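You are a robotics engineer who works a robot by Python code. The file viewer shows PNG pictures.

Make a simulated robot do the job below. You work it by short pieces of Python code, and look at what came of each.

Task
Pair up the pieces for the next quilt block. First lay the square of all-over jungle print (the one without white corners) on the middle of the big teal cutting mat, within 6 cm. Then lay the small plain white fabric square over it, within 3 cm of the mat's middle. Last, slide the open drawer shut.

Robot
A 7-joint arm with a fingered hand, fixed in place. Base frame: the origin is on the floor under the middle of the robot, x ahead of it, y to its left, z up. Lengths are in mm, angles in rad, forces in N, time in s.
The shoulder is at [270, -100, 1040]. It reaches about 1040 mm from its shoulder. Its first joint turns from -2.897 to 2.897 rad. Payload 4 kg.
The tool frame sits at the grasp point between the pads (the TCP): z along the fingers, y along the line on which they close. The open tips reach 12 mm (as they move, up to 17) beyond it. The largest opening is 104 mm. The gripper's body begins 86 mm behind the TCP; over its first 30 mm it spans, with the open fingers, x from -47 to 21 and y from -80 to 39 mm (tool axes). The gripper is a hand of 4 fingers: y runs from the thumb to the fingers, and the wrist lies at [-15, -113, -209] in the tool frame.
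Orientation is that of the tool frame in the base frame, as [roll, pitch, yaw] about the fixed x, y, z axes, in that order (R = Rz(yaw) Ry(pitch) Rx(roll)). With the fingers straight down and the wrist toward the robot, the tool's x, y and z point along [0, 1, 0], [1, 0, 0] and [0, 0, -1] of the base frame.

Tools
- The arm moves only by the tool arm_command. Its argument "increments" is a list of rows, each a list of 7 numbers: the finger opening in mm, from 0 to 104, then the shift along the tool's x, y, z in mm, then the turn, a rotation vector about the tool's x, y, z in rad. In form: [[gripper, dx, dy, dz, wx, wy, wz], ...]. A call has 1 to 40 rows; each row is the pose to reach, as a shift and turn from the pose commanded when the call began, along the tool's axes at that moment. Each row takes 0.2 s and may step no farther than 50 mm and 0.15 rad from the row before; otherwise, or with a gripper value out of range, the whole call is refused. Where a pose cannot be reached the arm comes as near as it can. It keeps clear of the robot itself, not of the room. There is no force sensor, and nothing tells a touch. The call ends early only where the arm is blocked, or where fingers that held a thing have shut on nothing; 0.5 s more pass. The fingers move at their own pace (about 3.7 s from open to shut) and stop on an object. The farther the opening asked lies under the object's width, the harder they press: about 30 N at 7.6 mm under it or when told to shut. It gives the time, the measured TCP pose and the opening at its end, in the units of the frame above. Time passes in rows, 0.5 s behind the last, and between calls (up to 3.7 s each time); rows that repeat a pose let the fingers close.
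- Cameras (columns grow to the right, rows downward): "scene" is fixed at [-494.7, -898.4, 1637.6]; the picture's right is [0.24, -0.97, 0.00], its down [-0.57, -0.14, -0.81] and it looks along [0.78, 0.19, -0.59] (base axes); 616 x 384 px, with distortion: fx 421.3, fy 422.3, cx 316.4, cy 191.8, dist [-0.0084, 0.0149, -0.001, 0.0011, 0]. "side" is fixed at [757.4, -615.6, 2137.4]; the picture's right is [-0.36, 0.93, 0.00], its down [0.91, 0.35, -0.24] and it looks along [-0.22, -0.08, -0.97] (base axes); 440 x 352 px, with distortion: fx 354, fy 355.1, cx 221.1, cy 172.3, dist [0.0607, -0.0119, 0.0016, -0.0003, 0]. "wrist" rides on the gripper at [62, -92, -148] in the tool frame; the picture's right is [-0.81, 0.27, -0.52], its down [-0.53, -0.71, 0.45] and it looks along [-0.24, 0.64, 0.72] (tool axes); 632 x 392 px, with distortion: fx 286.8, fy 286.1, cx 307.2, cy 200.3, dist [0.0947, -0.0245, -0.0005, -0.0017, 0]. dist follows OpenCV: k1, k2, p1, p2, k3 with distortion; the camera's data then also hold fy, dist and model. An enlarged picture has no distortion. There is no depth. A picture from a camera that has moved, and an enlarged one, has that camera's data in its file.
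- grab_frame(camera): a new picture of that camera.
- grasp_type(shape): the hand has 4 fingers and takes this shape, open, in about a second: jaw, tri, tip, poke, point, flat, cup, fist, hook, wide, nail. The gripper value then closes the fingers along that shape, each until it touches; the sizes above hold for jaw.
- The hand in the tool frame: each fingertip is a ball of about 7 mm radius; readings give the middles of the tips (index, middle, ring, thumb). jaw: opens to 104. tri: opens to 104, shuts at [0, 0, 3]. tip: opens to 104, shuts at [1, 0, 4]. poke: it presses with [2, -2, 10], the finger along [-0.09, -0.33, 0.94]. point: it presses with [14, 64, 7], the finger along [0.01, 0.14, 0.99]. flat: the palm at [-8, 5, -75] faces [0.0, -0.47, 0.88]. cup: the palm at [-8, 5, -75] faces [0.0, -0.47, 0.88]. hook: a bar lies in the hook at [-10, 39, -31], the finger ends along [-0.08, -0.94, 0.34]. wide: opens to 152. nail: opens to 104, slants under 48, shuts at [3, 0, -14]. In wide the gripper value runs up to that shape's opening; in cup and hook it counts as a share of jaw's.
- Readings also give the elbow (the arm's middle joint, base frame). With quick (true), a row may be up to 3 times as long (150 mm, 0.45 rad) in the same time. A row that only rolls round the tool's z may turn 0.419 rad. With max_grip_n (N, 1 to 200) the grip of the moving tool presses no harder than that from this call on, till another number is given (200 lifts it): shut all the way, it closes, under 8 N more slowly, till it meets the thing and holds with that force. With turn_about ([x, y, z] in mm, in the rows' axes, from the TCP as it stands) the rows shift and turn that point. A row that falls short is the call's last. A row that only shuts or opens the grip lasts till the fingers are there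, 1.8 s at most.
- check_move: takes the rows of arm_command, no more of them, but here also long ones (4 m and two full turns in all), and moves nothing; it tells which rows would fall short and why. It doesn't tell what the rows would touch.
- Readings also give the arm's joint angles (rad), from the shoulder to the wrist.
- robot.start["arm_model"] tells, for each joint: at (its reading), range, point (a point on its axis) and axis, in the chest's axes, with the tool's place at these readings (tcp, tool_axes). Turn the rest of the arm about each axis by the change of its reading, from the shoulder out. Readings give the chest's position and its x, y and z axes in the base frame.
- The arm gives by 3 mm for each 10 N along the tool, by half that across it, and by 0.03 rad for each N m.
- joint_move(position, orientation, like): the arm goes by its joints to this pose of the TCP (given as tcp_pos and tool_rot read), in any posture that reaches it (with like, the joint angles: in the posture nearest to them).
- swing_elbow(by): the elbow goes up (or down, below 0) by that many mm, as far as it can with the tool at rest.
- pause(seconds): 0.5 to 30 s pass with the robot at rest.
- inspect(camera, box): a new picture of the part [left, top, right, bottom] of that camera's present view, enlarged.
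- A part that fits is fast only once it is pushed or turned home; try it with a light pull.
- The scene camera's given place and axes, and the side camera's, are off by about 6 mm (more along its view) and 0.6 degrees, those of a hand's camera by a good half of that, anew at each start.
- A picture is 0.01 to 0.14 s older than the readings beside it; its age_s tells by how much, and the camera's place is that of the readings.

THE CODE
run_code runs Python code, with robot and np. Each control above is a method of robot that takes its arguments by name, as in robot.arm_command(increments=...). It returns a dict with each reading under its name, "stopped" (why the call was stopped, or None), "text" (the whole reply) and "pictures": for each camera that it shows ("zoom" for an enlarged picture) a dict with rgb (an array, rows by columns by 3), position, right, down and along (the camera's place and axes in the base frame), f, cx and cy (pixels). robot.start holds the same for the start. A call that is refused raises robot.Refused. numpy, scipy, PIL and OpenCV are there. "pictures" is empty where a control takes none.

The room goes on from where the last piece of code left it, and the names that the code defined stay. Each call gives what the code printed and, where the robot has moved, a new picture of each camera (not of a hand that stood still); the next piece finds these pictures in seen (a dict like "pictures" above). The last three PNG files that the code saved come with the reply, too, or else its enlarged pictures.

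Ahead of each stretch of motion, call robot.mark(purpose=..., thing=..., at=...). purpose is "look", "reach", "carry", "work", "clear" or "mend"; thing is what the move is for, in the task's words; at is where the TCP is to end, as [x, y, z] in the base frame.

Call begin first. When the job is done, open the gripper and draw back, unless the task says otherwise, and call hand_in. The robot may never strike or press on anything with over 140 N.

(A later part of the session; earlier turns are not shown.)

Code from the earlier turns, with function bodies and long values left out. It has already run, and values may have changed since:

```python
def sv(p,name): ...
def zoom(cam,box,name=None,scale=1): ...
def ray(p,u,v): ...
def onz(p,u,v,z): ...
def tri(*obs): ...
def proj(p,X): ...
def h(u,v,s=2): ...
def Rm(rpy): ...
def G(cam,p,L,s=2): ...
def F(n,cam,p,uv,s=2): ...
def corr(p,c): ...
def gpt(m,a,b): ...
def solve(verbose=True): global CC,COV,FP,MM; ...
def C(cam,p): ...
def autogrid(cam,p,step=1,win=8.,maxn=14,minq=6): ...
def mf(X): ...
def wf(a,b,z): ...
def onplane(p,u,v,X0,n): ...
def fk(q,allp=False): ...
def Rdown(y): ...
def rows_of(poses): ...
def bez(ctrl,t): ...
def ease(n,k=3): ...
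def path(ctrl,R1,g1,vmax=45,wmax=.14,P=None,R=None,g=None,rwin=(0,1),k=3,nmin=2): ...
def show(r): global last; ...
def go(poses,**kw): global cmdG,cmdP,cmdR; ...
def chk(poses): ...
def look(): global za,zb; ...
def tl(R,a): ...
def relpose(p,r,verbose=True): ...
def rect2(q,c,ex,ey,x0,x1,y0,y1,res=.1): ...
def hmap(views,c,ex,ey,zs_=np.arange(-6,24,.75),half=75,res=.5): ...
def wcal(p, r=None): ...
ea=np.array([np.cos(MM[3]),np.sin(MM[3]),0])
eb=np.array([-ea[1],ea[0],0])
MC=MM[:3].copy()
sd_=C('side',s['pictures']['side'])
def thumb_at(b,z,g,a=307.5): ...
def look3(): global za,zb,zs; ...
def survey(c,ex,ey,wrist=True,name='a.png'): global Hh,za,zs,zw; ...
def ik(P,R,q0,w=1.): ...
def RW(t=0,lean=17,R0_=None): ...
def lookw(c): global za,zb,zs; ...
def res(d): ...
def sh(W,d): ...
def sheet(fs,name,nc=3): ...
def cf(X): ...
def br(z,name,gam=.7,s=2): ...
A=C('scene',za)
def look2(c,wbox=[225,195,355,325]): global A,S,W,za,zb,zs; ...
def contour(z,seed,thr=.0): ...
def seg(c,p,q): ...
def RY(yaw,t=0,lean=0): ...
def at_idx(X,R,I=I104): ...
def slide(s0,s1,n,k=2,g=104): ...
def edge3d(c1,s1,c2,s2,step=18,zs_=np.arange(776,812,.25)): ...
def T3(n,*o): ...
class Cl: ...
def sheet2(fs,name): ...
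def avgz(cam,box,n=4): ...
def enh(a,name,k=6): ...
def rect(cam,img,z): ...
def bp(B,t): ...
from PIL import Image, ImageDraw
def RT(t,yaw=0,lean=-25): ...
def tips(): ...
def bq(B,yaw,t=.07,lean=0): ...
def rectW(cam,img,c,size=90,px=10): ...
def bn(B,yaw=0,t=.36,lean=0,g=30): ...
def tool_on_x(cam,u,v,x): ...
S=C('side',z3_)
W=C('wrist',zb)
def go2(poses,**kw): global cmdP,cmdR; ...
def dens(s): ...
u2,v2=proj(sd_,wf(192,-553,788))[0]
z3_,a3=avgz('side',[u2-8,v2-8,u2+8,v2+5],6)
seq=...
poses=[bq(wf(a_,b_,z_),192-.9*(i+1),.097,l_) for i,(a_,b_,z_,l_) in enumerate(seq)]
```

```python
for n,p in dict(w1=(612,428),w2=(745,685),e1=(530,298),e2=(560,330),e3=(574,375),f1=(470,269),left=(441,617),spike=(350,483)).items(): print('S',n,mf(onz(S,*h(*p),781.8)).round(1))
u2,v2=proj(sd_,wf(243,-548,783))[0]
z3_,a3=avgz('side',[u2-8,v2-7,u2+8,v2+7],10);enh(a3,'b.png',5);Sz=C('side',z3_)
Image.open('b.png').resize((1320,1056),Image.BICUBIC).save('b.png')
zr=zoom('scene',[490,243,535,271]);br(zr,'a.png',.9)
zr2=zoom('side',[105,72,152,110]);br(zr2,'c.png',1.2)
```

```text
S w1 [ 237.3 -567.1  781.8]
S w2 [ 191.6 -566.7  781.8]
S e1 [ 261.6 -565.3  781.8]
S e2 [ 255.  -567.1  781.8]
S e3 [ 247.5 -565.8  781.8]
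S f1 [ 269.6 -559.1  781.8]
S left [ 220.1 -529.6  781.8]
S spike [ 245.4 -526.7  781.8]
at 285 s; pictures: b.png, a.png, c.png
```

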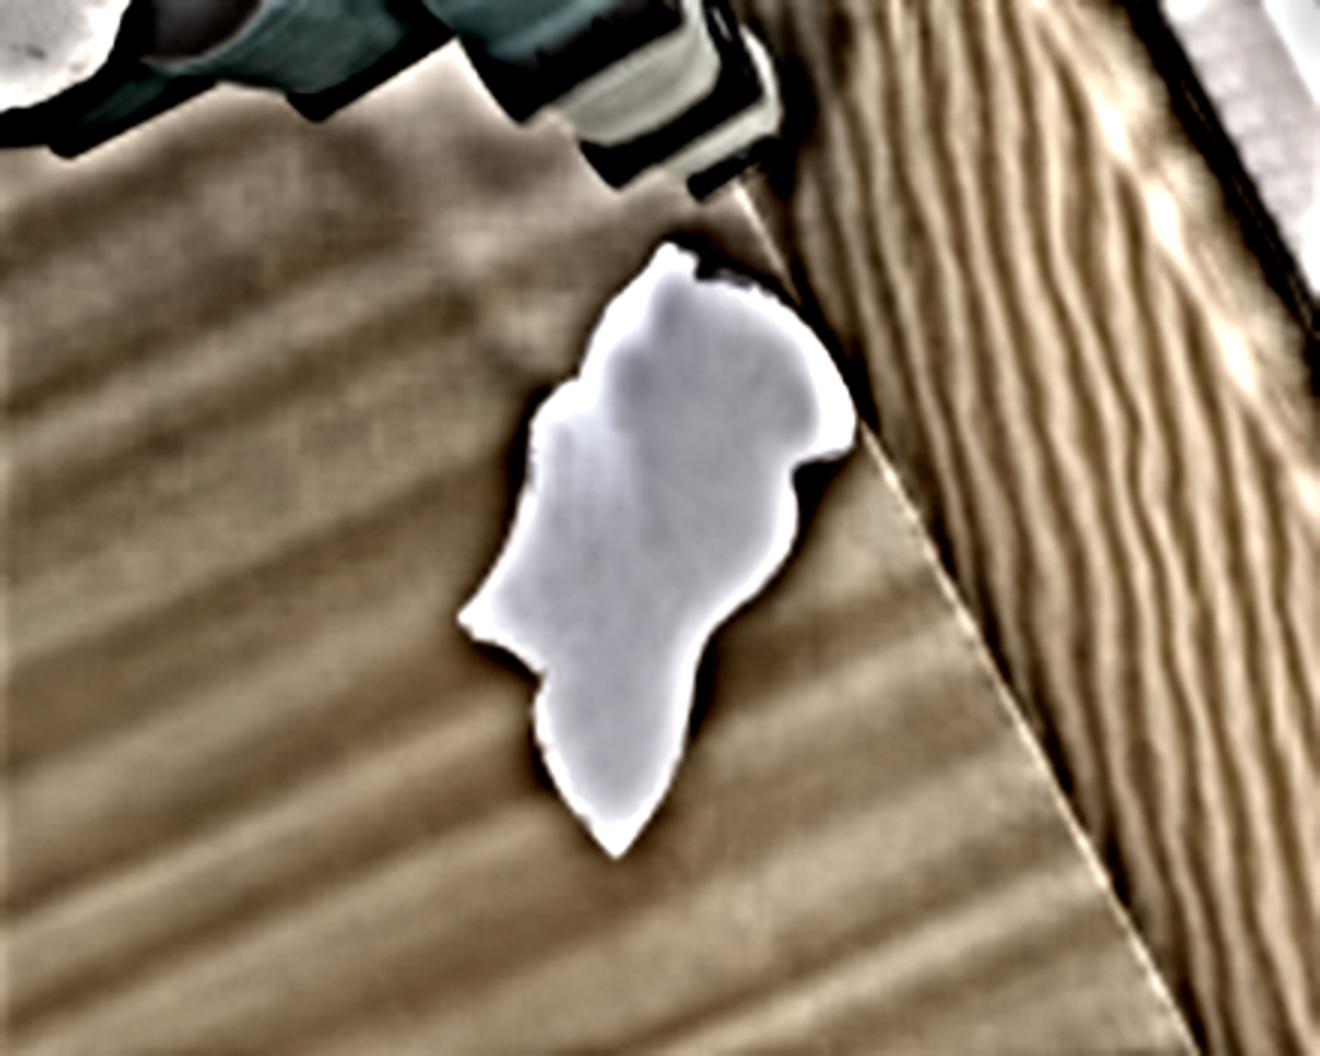

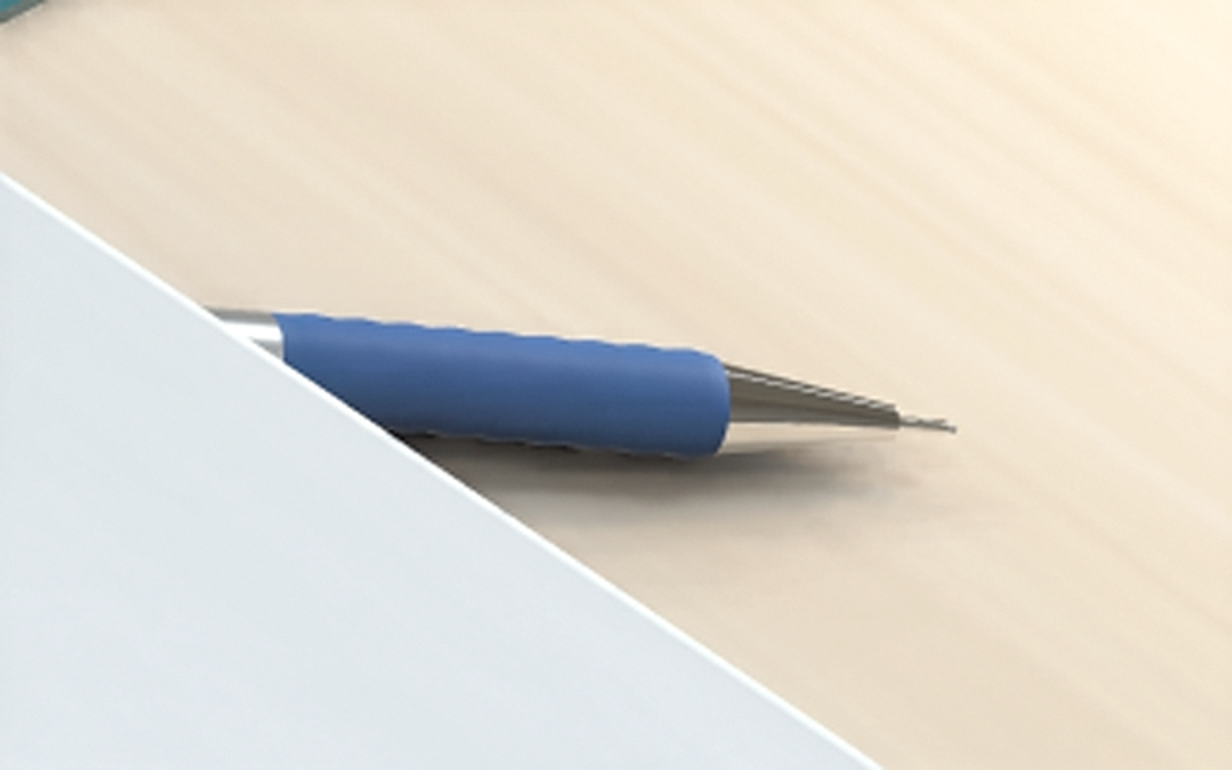

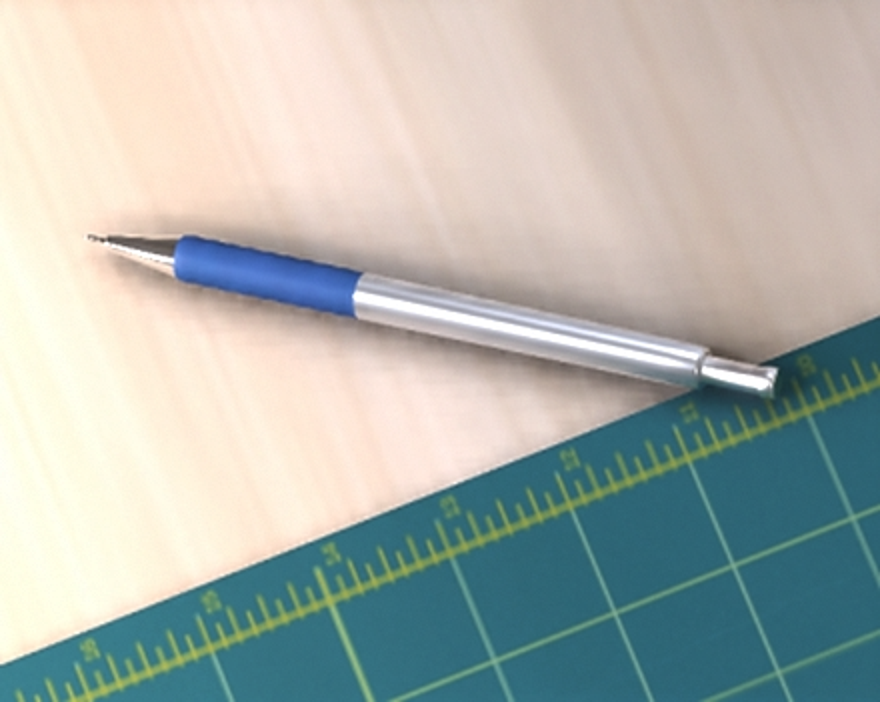

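```python
Bc=wf(268,-558.6,801);dB=-RY(195)[:,1];print(mf(MC+dB*100))
B0=wf(222,-550,793)
poses=[]
for e in ease(9,2):
    B=bez([Bc,wf(262,-550,808),B0+[0,0,14],B0],e)
    poses.append(bq(B,184.8+10.2*e,.097+.513*e,-36*(1-e)))
for f,z_ in ((1,788.5),(4,784.5),(10,783),(17,783),(24,783),(28,783)):
    B=B0+dB*f;B[2]=z_;poses.append(bq(B,195,.62,0))
chk(poses)
robot.mark(purpose='work',thing='small plain white fabric square',at=list(map(float,poses[-1][0])))
go2(poses,max_grip_n=1);Bl=B.copy()
look2(wf(250,-543,786),[280,145,380,235])
```

```text
[ 96.6  25.9 915.7]
15 every row is in reach
fingertips at the last pose, as now bent (base frame): [[79.0, -590.0, 785.0], [80.0, -606.0, 858.0], [95.0, -612.0, 867.0], [35.0, -664.0, 851.0]]
time_s: 291.0
tcp_pos: [63.8, -619.5, 823.5]
tool_rot: [-2.555, 0.007, 2.619]
finger_gap: 98.8
shape: tip
fingertips: [[-0.3, 58.3, 2.2], [-9.2, -4.2, -46.7], [-25.0, -7.6, -55.0], [0.5, -58.9, 1.7]]
joint angles: [-0.443, -1.08, -1.977, 1.876, -1.105, 1.1, -2.105]
elbow: [-57.3, -296.9, 1227.7]
joints allow a turn about the tool's z of: [6.283, -2.269]
chest position: [271.0, -1.4, 1040.1]
chest axes: [[1.0, 0.0, -0.0008], [0.0, 1.0, 0.0009], [0.0008, -0.0009, 1.0]]
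stopped None cmd [  60.  -622.4  818.4] err [3.8 2.9 5.1] rot err [-0.033 -0.008  0.001]
tips world [[87.9, -578.8, 789.4], [82.7, -604.6, 864.8], [97.2, -610.9, 873.7], [38.2, -662.5, 854.7]]
[array([ 242.2, -542. ,  789.4]), array([ 264.1, -527.4,  864.8]), array([ 258.3, -512.7,  873.7]), array([ 336.4, -517.7,  854.7])]
at 291 s; pictures: scene, wrist, side, a.png, b.png, c.png
```

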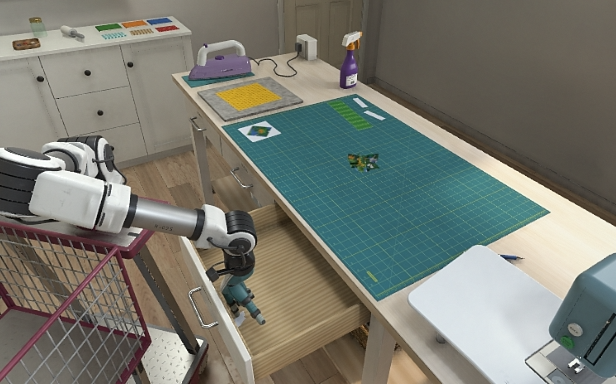

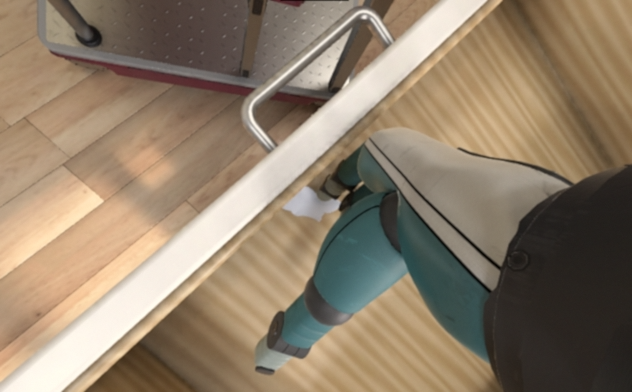

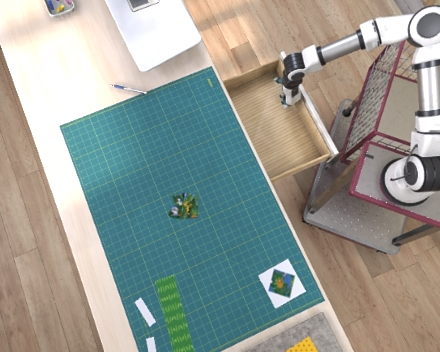

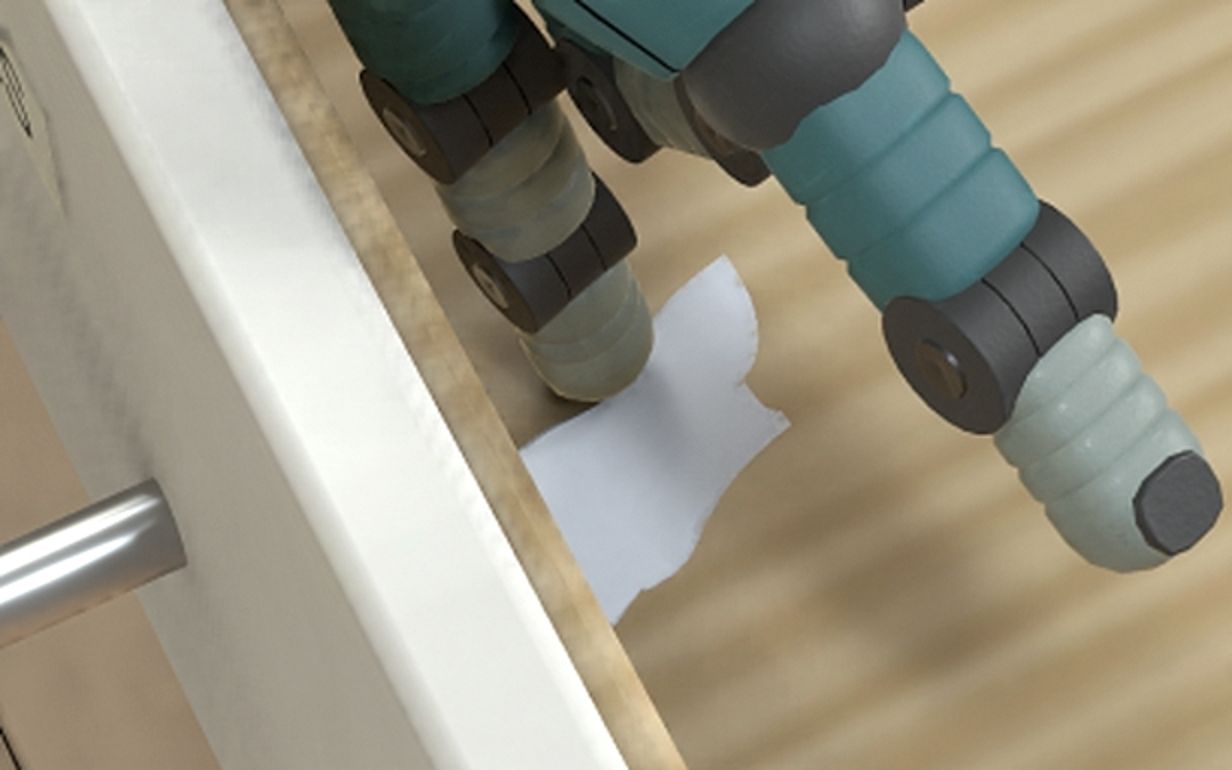

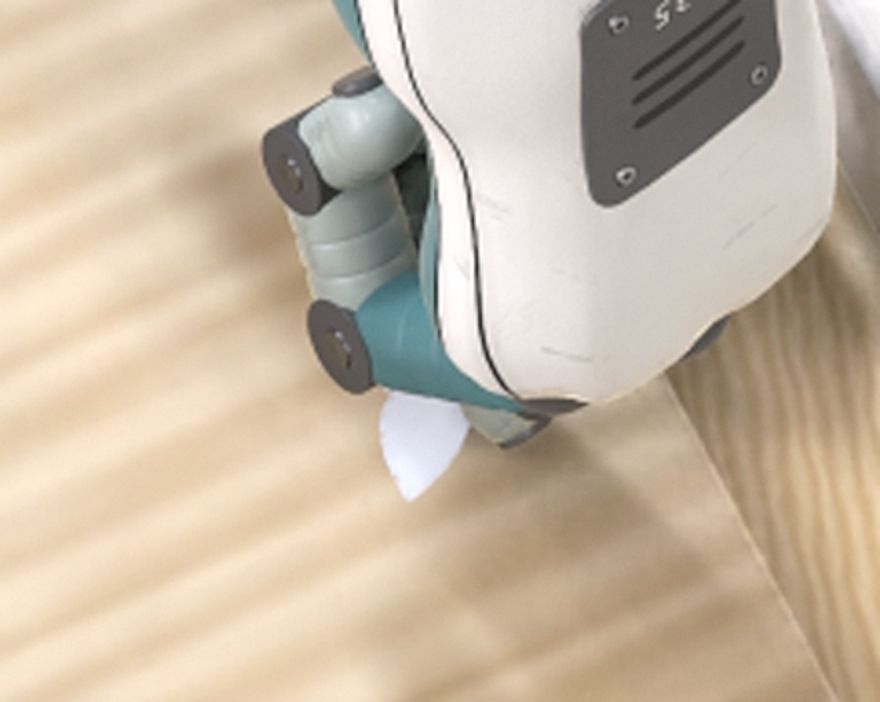

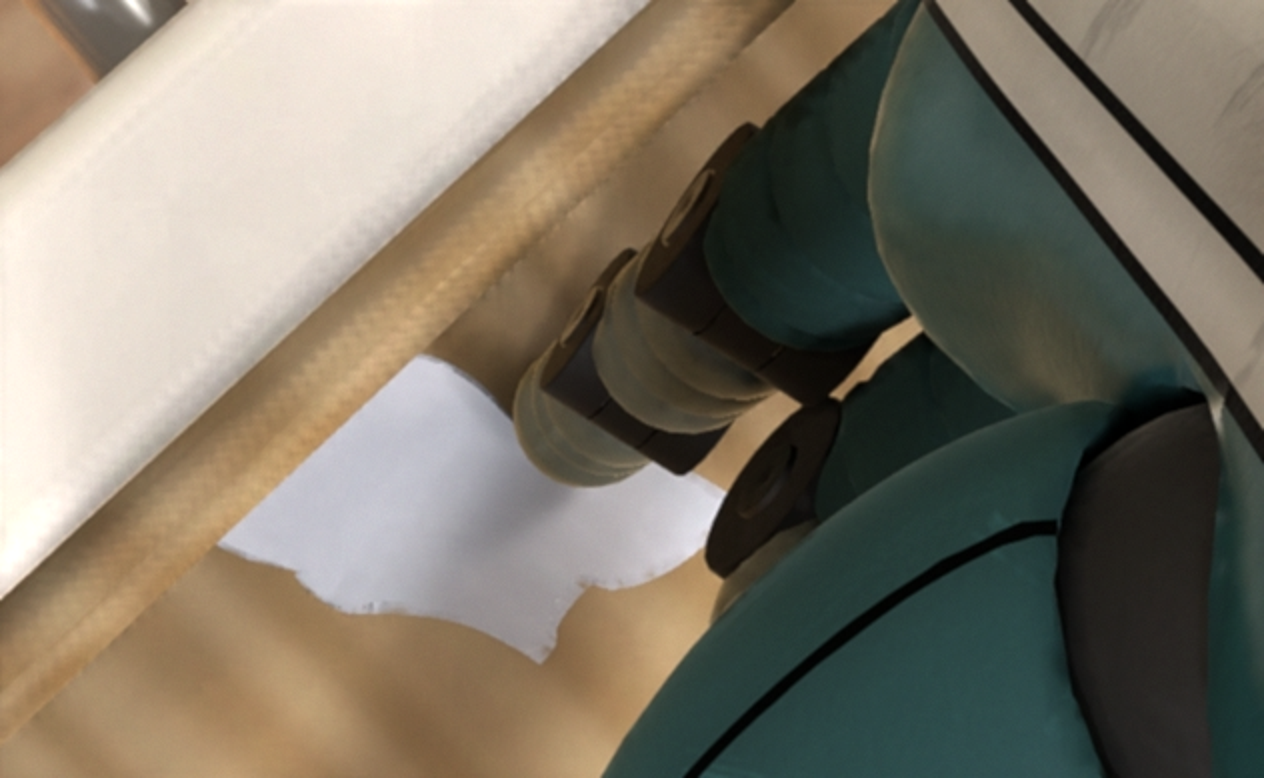

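```python
tipP=onz(A,*h(724,256),782);inP=onz(A,*h(700,345),782);print(mf(tipP),mf(inP),mf(onz(S,*h(410,501),782)))
dI=(inP-tipP)/np.linalg.norm(inP-tipP)
Bt=tipP+dI*3.0+ea*5.5+eb*0.5;Bt[2]=791
poses=[]
B=Bl.copy()-dB*3;B[2]=792;poses.append(bq(B,195,.61));Bc=B.copy()
for e in ease(6,2):
    poses.append(bq(bez([Bc,Bc+[0,0,8],Bt+[0,0,8],Bt],e),195,.61-.52*e))
for z_,t_ in ((786,.092),(781,.1),(777,.106),(774.5,.11)):
    B=Bt.copy();B[2]=z_;poses.append(bq(B,195,t_))
robot.mark(purpose='work',thing='small plain white fabric square',at=list(map(float,poses[-1][0])))
go2(poses,max_grip_n=1);Bl=B.copy()
look2(wf(243,-535,784),[280,150,380,240])
u2,v2=proj(sd_,wf(240,-532,784))[0]
z3_,a3=avgz('side',[u2-9,v2-8,u2+9,v2+6],3);br(dict(rgb=a3),'b.png',.9,3);Sz=C('side',z3_)
```

```text
[ 233.3 -525.6  782. ] [ 243.1 -532.8  782. ] [ 232.9 -525.8  782. ]
time_s: 293.8
tcp_pos: [72.3, -637.9, 793.1]
tool_rot: [-3.076, 0.0, 2.62]
finger_gap: 97.1
shape: tip
fingertips: [[0.1, 58.4, 2.2], [-9.2, -4.2, -46.7], [-25.0, -7.6, -55.0], [0.5, -58.9, 1.7]]
joint angles: [-0.648, -1.316, -2.014, 1.356, -0.789, 1.62, -2.379]
elbow: [-40.2, -378.1, 1128.3]
joints allow a turn about the tool's z of: [6.283, -1.047]
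chest position: [269.7, -1.3, 1038.2]
chest axes: [[1.0, -0.0001, -0.0006], [0.0001, 1.0, 0.0015], [0.0006, -0.0015, 1.0]]
stopped None cmd [  70.9 -638.1  783.3] err [1.4 0.2 9.8] rot err [-0.044 -0.    -0.005]
tips world [[101.2, -587.4, 787.1], [79.7, -643.5, 840.0], [92.0, -653.8, 848.5], [42.5, -688.7, 795.3]]
[array([ 238.9, -526.5,  787.1]), array([ 293.6, -501.9,  840. ]), array([ 292.2, -485.9,  848.5]), array([ 351.9, -496. ,  795.3])]
at 298 s; pictures: scene, wrist, side, a.png, c.png, b.png
```

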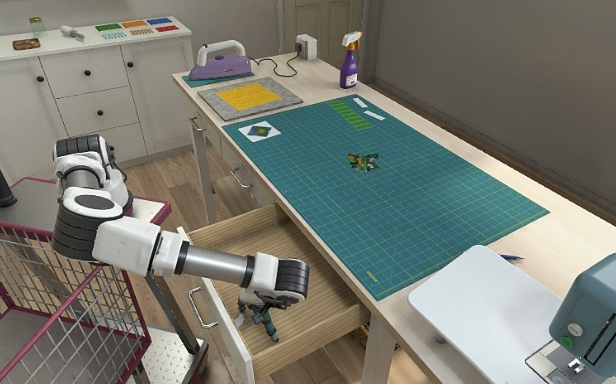

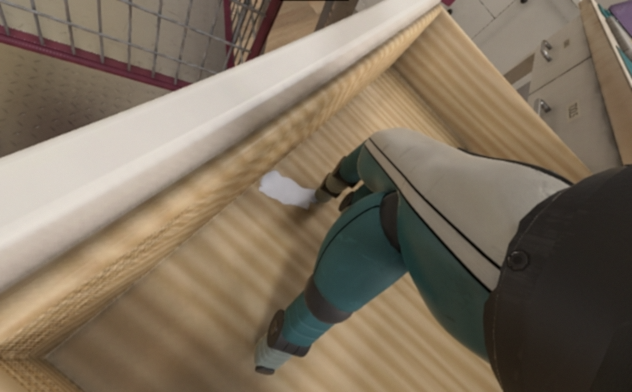

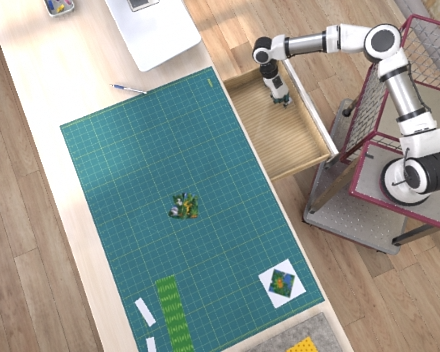

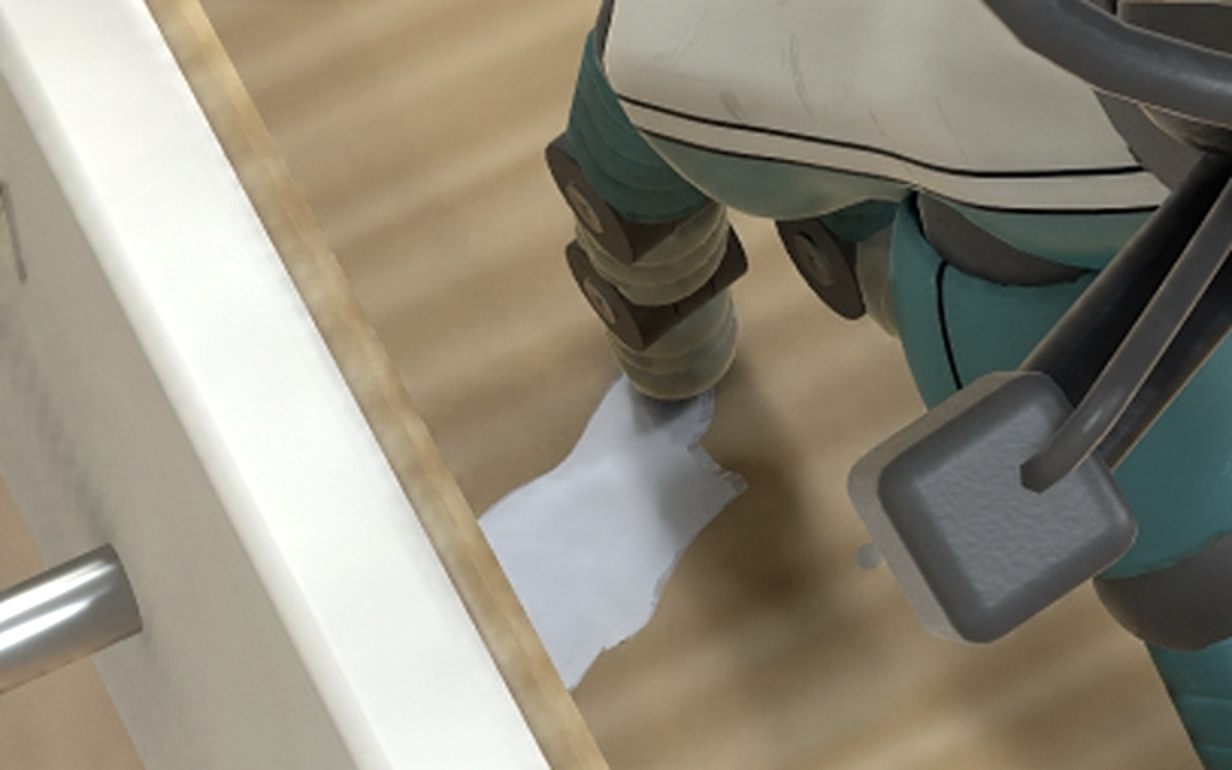

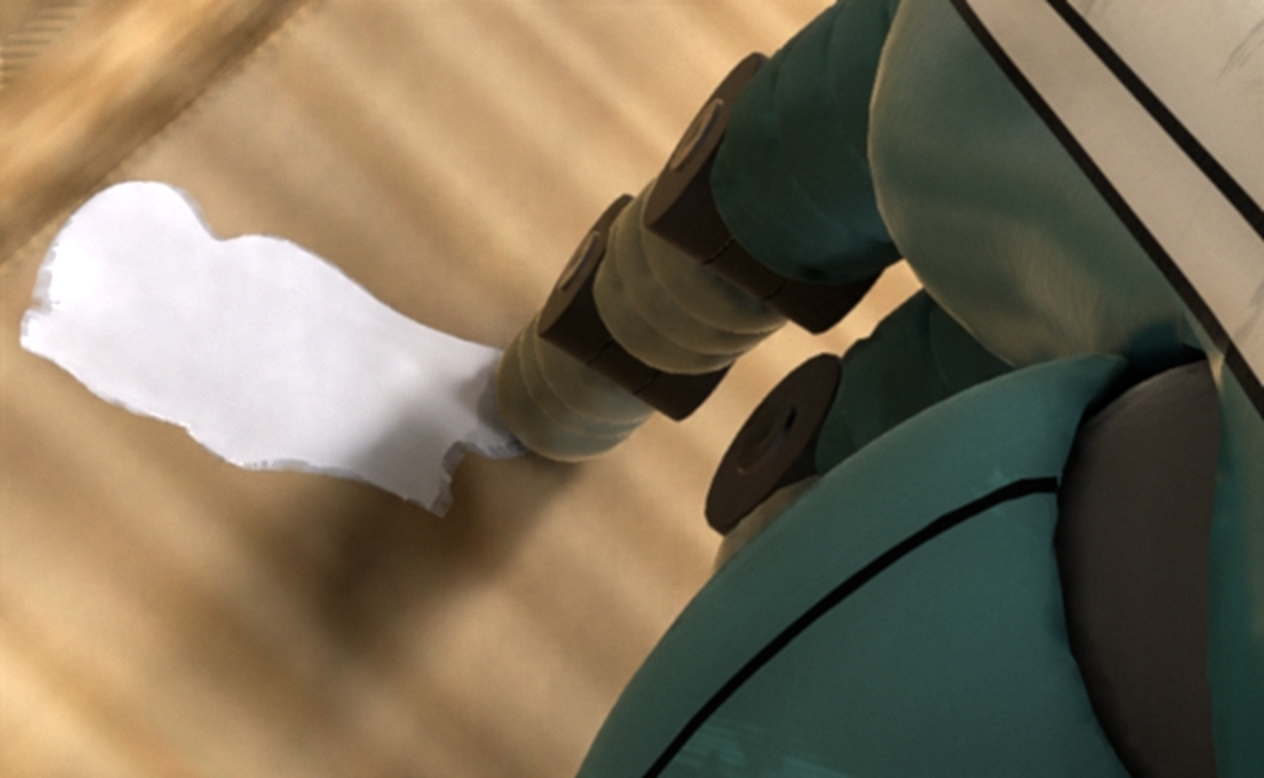

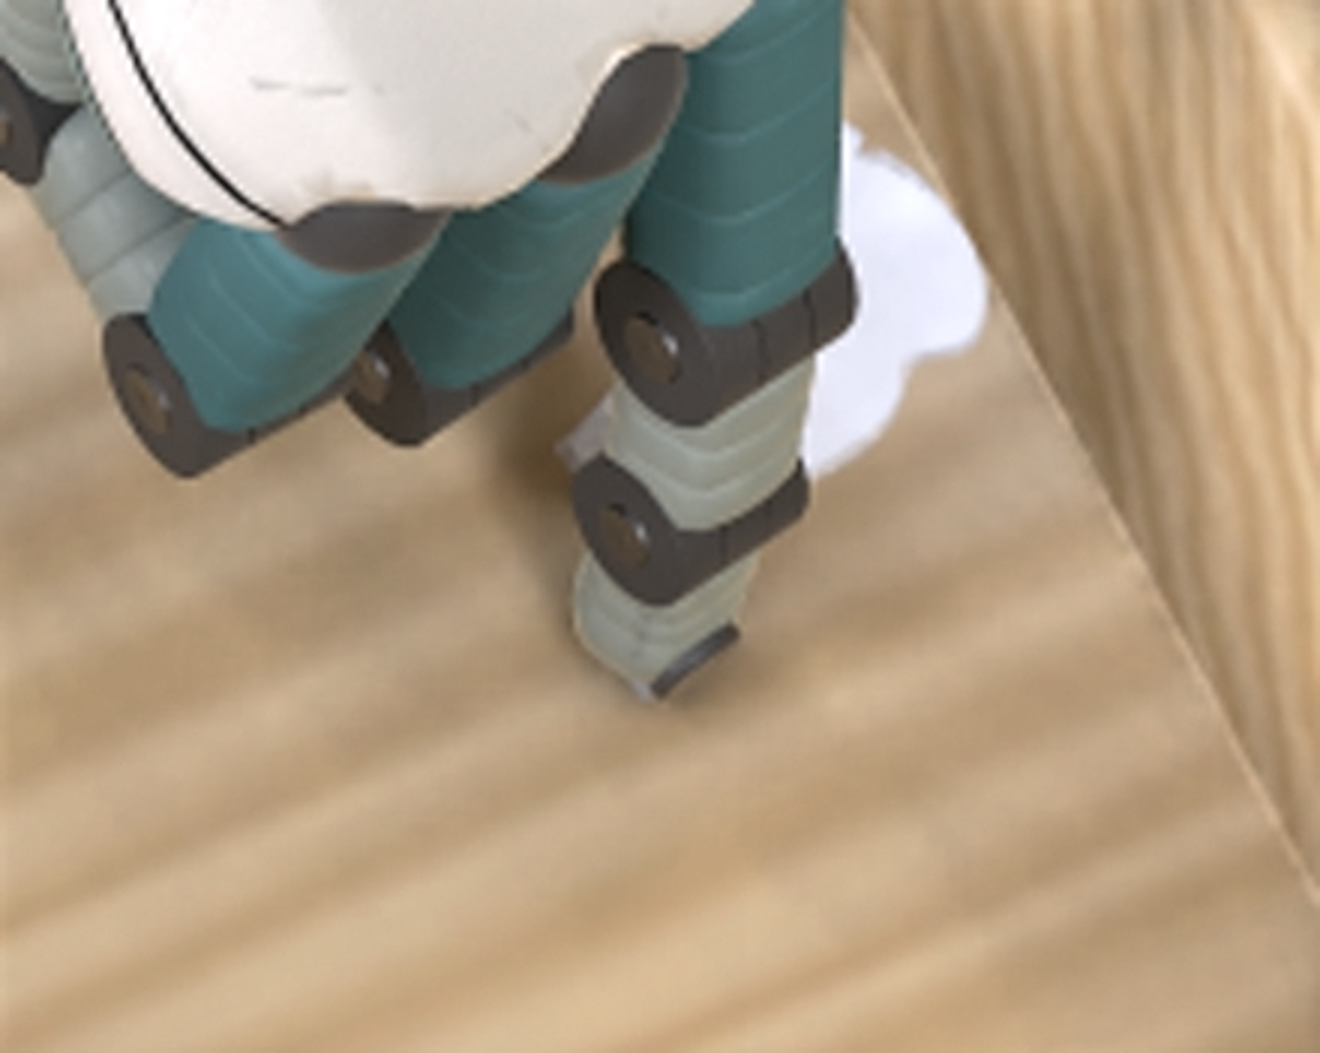

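```python
Bc=Bl.copy();Bc[2]=792
poses=[bq(Bl+[0,0,9],195,.095),bq(Bc,195,.08)]
B0=wf(262,-545,786);B1=wf(118,-497,786)
for e in ease(4,1):
    poses.append(bq(bez([Bc,Bc+[0,0,7],B0+[0,0,14],B0+[0,0,3]],e),195,.075))
poses.append(bq(B0,195,.075))
poses+=[bq(B0+(B1-B0)*e,195,.075) for e in ease(11,2)]
poses+=[bq(B1+[0,0,7],195,.075),bq(B1+[0,0,16],190,.085),bq(B1+[0,0,19],185,.09)]
chk(poses)
robot.mark(purpose='mend',thing='small plain white fabric square',at=list(map(float,poses[-1][0])))
go2(poses,max_grip_n=1)
r=robot.grasp_type(shape='wide');cmdG=152;show(r);print([mf(x) for x in tips()])
look2(wf(112,-497,792),[270,110,390,220])
```

```text
21 every row is in reach
fingertips at the last pose, as now bent (base frame): [[208.0, -523.0, 805.0], [178.0, -572.0, 859.0], [189.0, -584.0, 868.0], [133.0, -611.0, 816.0]]
time_s: 306.1
tcp_pos: [172.4, -566.6, 811.3]
tool_rot: [-3.05, 0.002, 2.437]
finger_gap: 103.6
shape: tip
fingertips: [[-0.3, 57.9, 1.7], [-9.2, -4.2, -46.7], [-25.0, -7.6, -55.0], [0.5, -58.9, 1.7]]
joint angles: [-0.557, -1.199, -1.96, 1.785, -0.702, 1.319, -2.005]
elbow: [-50.5, -344.7, 1179.7]
joints allow a turn about the tool's z of: [6.283, -1.571]
chest position: [270.0, -1.8, 1038.1]
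chest axes: [[1.0, 0.0001, -0.0008], [-0.0001, 1.0, 0.0021], [0.0008, -0.0021, 1.0]]
stopped None cmd [ 171.1 -566.9  812.7] err [ 1.3  0.3 -1.4] rot err [ 0.002 -0.002  0.004]
tips world [[209.9, -523.0, 804.3], [179.4, -572.4, 858.2], [189.7, -584.7, 866.8], [133.9, -611.1, 815.0]]
[array([ 116.4, -495.6,  804.3]), array([ 172.8, -482. ,  858.2]), array([ 174.1, -466. ,  866.8]), array([ 232.3, -486.6,  815. ])]
time_s: 307.0
tcp_pos: [172.0, -567.7, 811.1]
tool_rot: [-3.051, 0.002, 2.439]
finger_gap: 151.2
shape: wide
fingertips: [[6.4, 82.8, -14.3], [-11.2, 81.7, -12.9], [-26.4, 79.2, -14.0], [1.5, -83.9, -14.9]]
joint angles: [-0.557, -1.199, -1.96, 1.784, -0.702, 1.321, -2.007]
elbow: [-50.5, -344.7, 1179.7]
chest position: [270.9, -2.0, 1039.2]
chest axes: [[1.0, 0.0, -0.0008], [0.0, 1.0, 0.0021], [0.0008, -0.0021, 1.0]]
stopped None cmd [ 171.1 -566.9  812.7] err [ 0.9 -0.8 -1.6] rot err [ 0.001 -0.002  0.002]
tips world [[221.2, -499.6, 817.8], [233.9, -511.9, 816.6], [243.9, -523.6, 817.9], [117.7, -629.4, 833.5]]
[array([  91.9, -504.1,  817.8]), array([  91.6, -486.5,  816.6]), array([  92.6, -471.1,  817.9]), array([ 256.8, -485.1,  833.5])]
at 307 s; pictures: scene, wrist, side, a.png, b.png, c.png
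```

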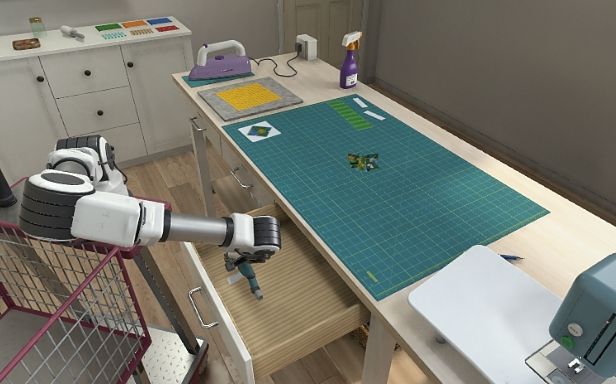

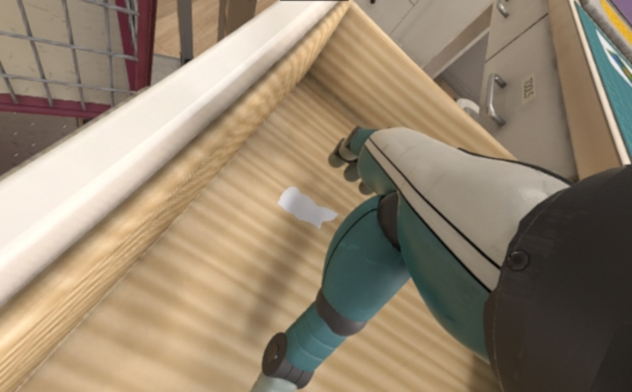

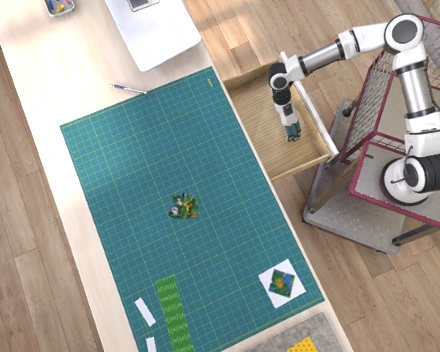

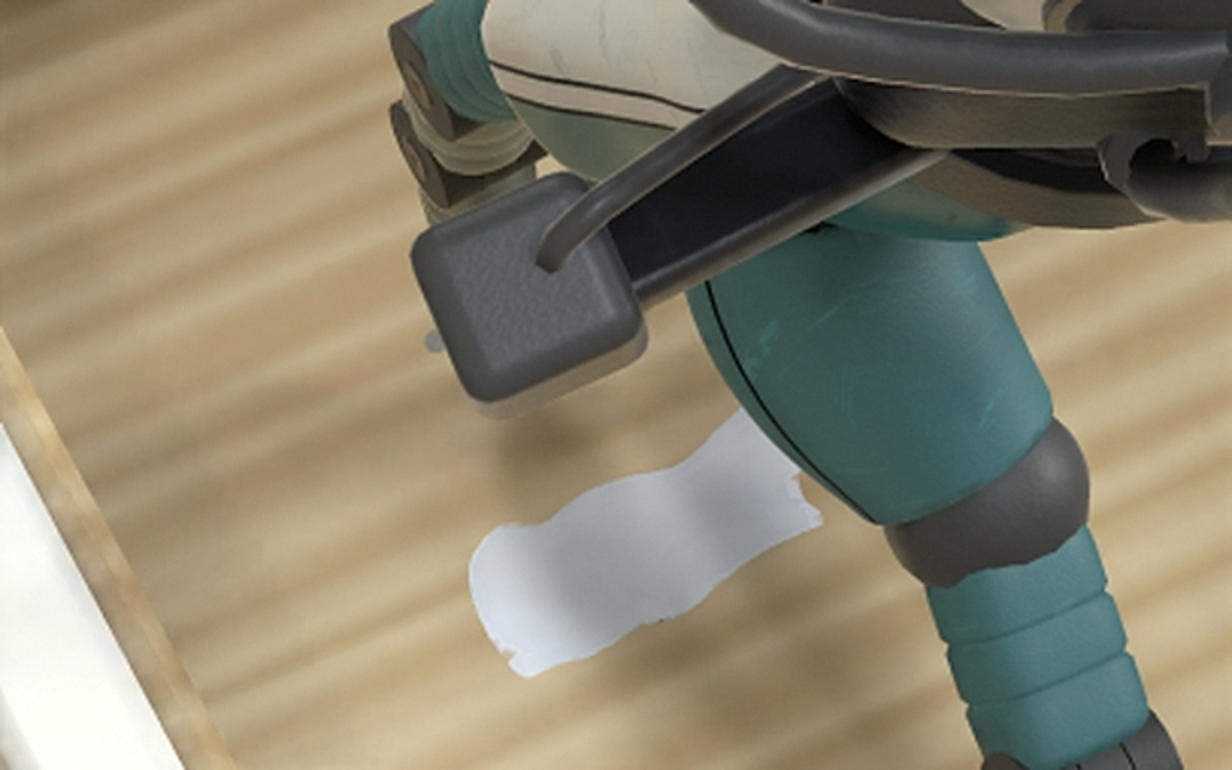

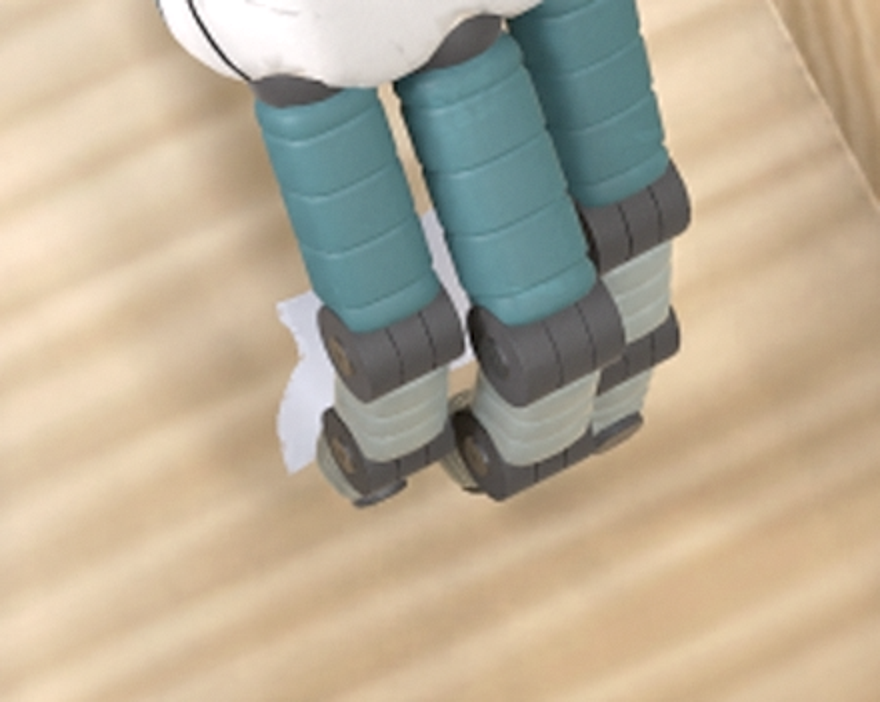

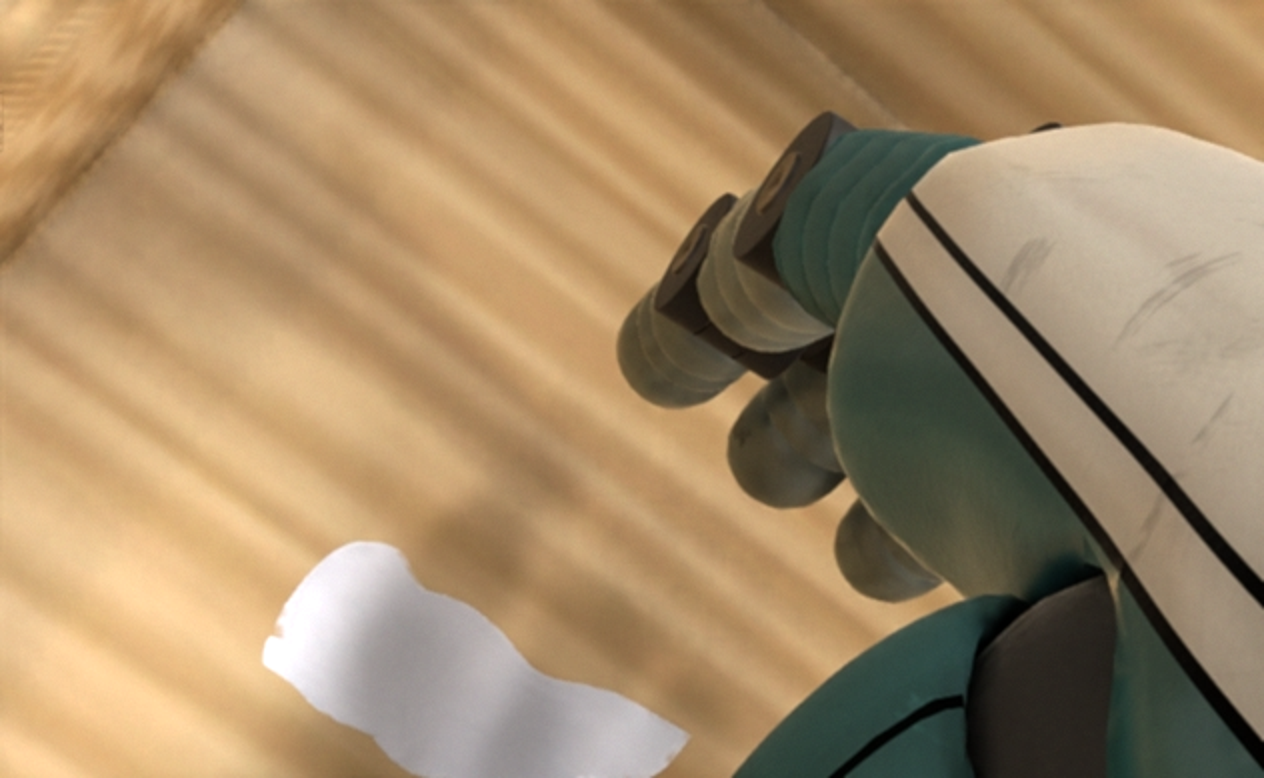

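```python
for n,p in dict(head1=(500,527),n1=(540,524),bulge=(610,481),n2=(675,466),head2=(528,677),spike=(822,522),e=(690,610)).items():
    print('A',n,mf(onz(A,*h(*p),782)).round(1))
print('tail',mf(onz(W,*h(690,737),782)))
r=robot.grasp_type(shape='flat');cmdG=104;show(r);print([mf(x) for x in tips()])
look2(wf(90,-497,810),[270,90,410,220])
```

```text
A head1 [ 112.4 -514.4  782. ]
A n1 [ 114.4 -510.   782. ]
A bulge [ 112.2 -500.   782. ]
A n2 [ 113.9 -492.2  782. ]
A head2 [ 136.4 -520.4  782. ]
A spike [ 131.5 -480.4  782. ]
A e [ 136.4 -499.7  782. ]
tail [ 106.4 -468.4  782. ]
time_s: 307.9
tcp_pos: [172.0, -567.7, 811.1]
tool_rot: [-3.05, 0.002, 2.439]
finger_gap: 96.0
shape: flat
fingertips: [[12.2, 95.0, -22.9], [-11.2, 104.2, -18.4], [-32.0, 95.3, -21.9], [52.9, 50.6, -46.1]]
joint angles: [-0.557, -1.199, -1.96, 1.784, -0.702, 1.321, -2.007]
elbow: [-50.5, -344.7, 1179.7]
chest position: [270.9, -2.0, 1039.2]
chest axes: [[1.0, 0.0, -0.0008], [0.0, 1.0, 0.0021], [0.0008, -0.0021, 1.0]]
stopped None cmd [ 171.1 -566.9  812.7] err [ 0.9 -0.8 -1.6] rot err [ 0.002 -0.002  0.002]
tips world [[225.2, -486.0, 825.2], [248.7, -494.5, 819.9], [259.0, -514.4, 824.3], [166.9, -491.8, 852.3]]
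[array([  79.5, -511. ,  825.2]), array([  68.7, -488.5,  819.9]), array([  75.5, -467. ,  824.3]), array([ 124.9, -548. ,  852.3])]
at 308 s; pictures: scene, wrist, side, a.png, b.png, c.png
```

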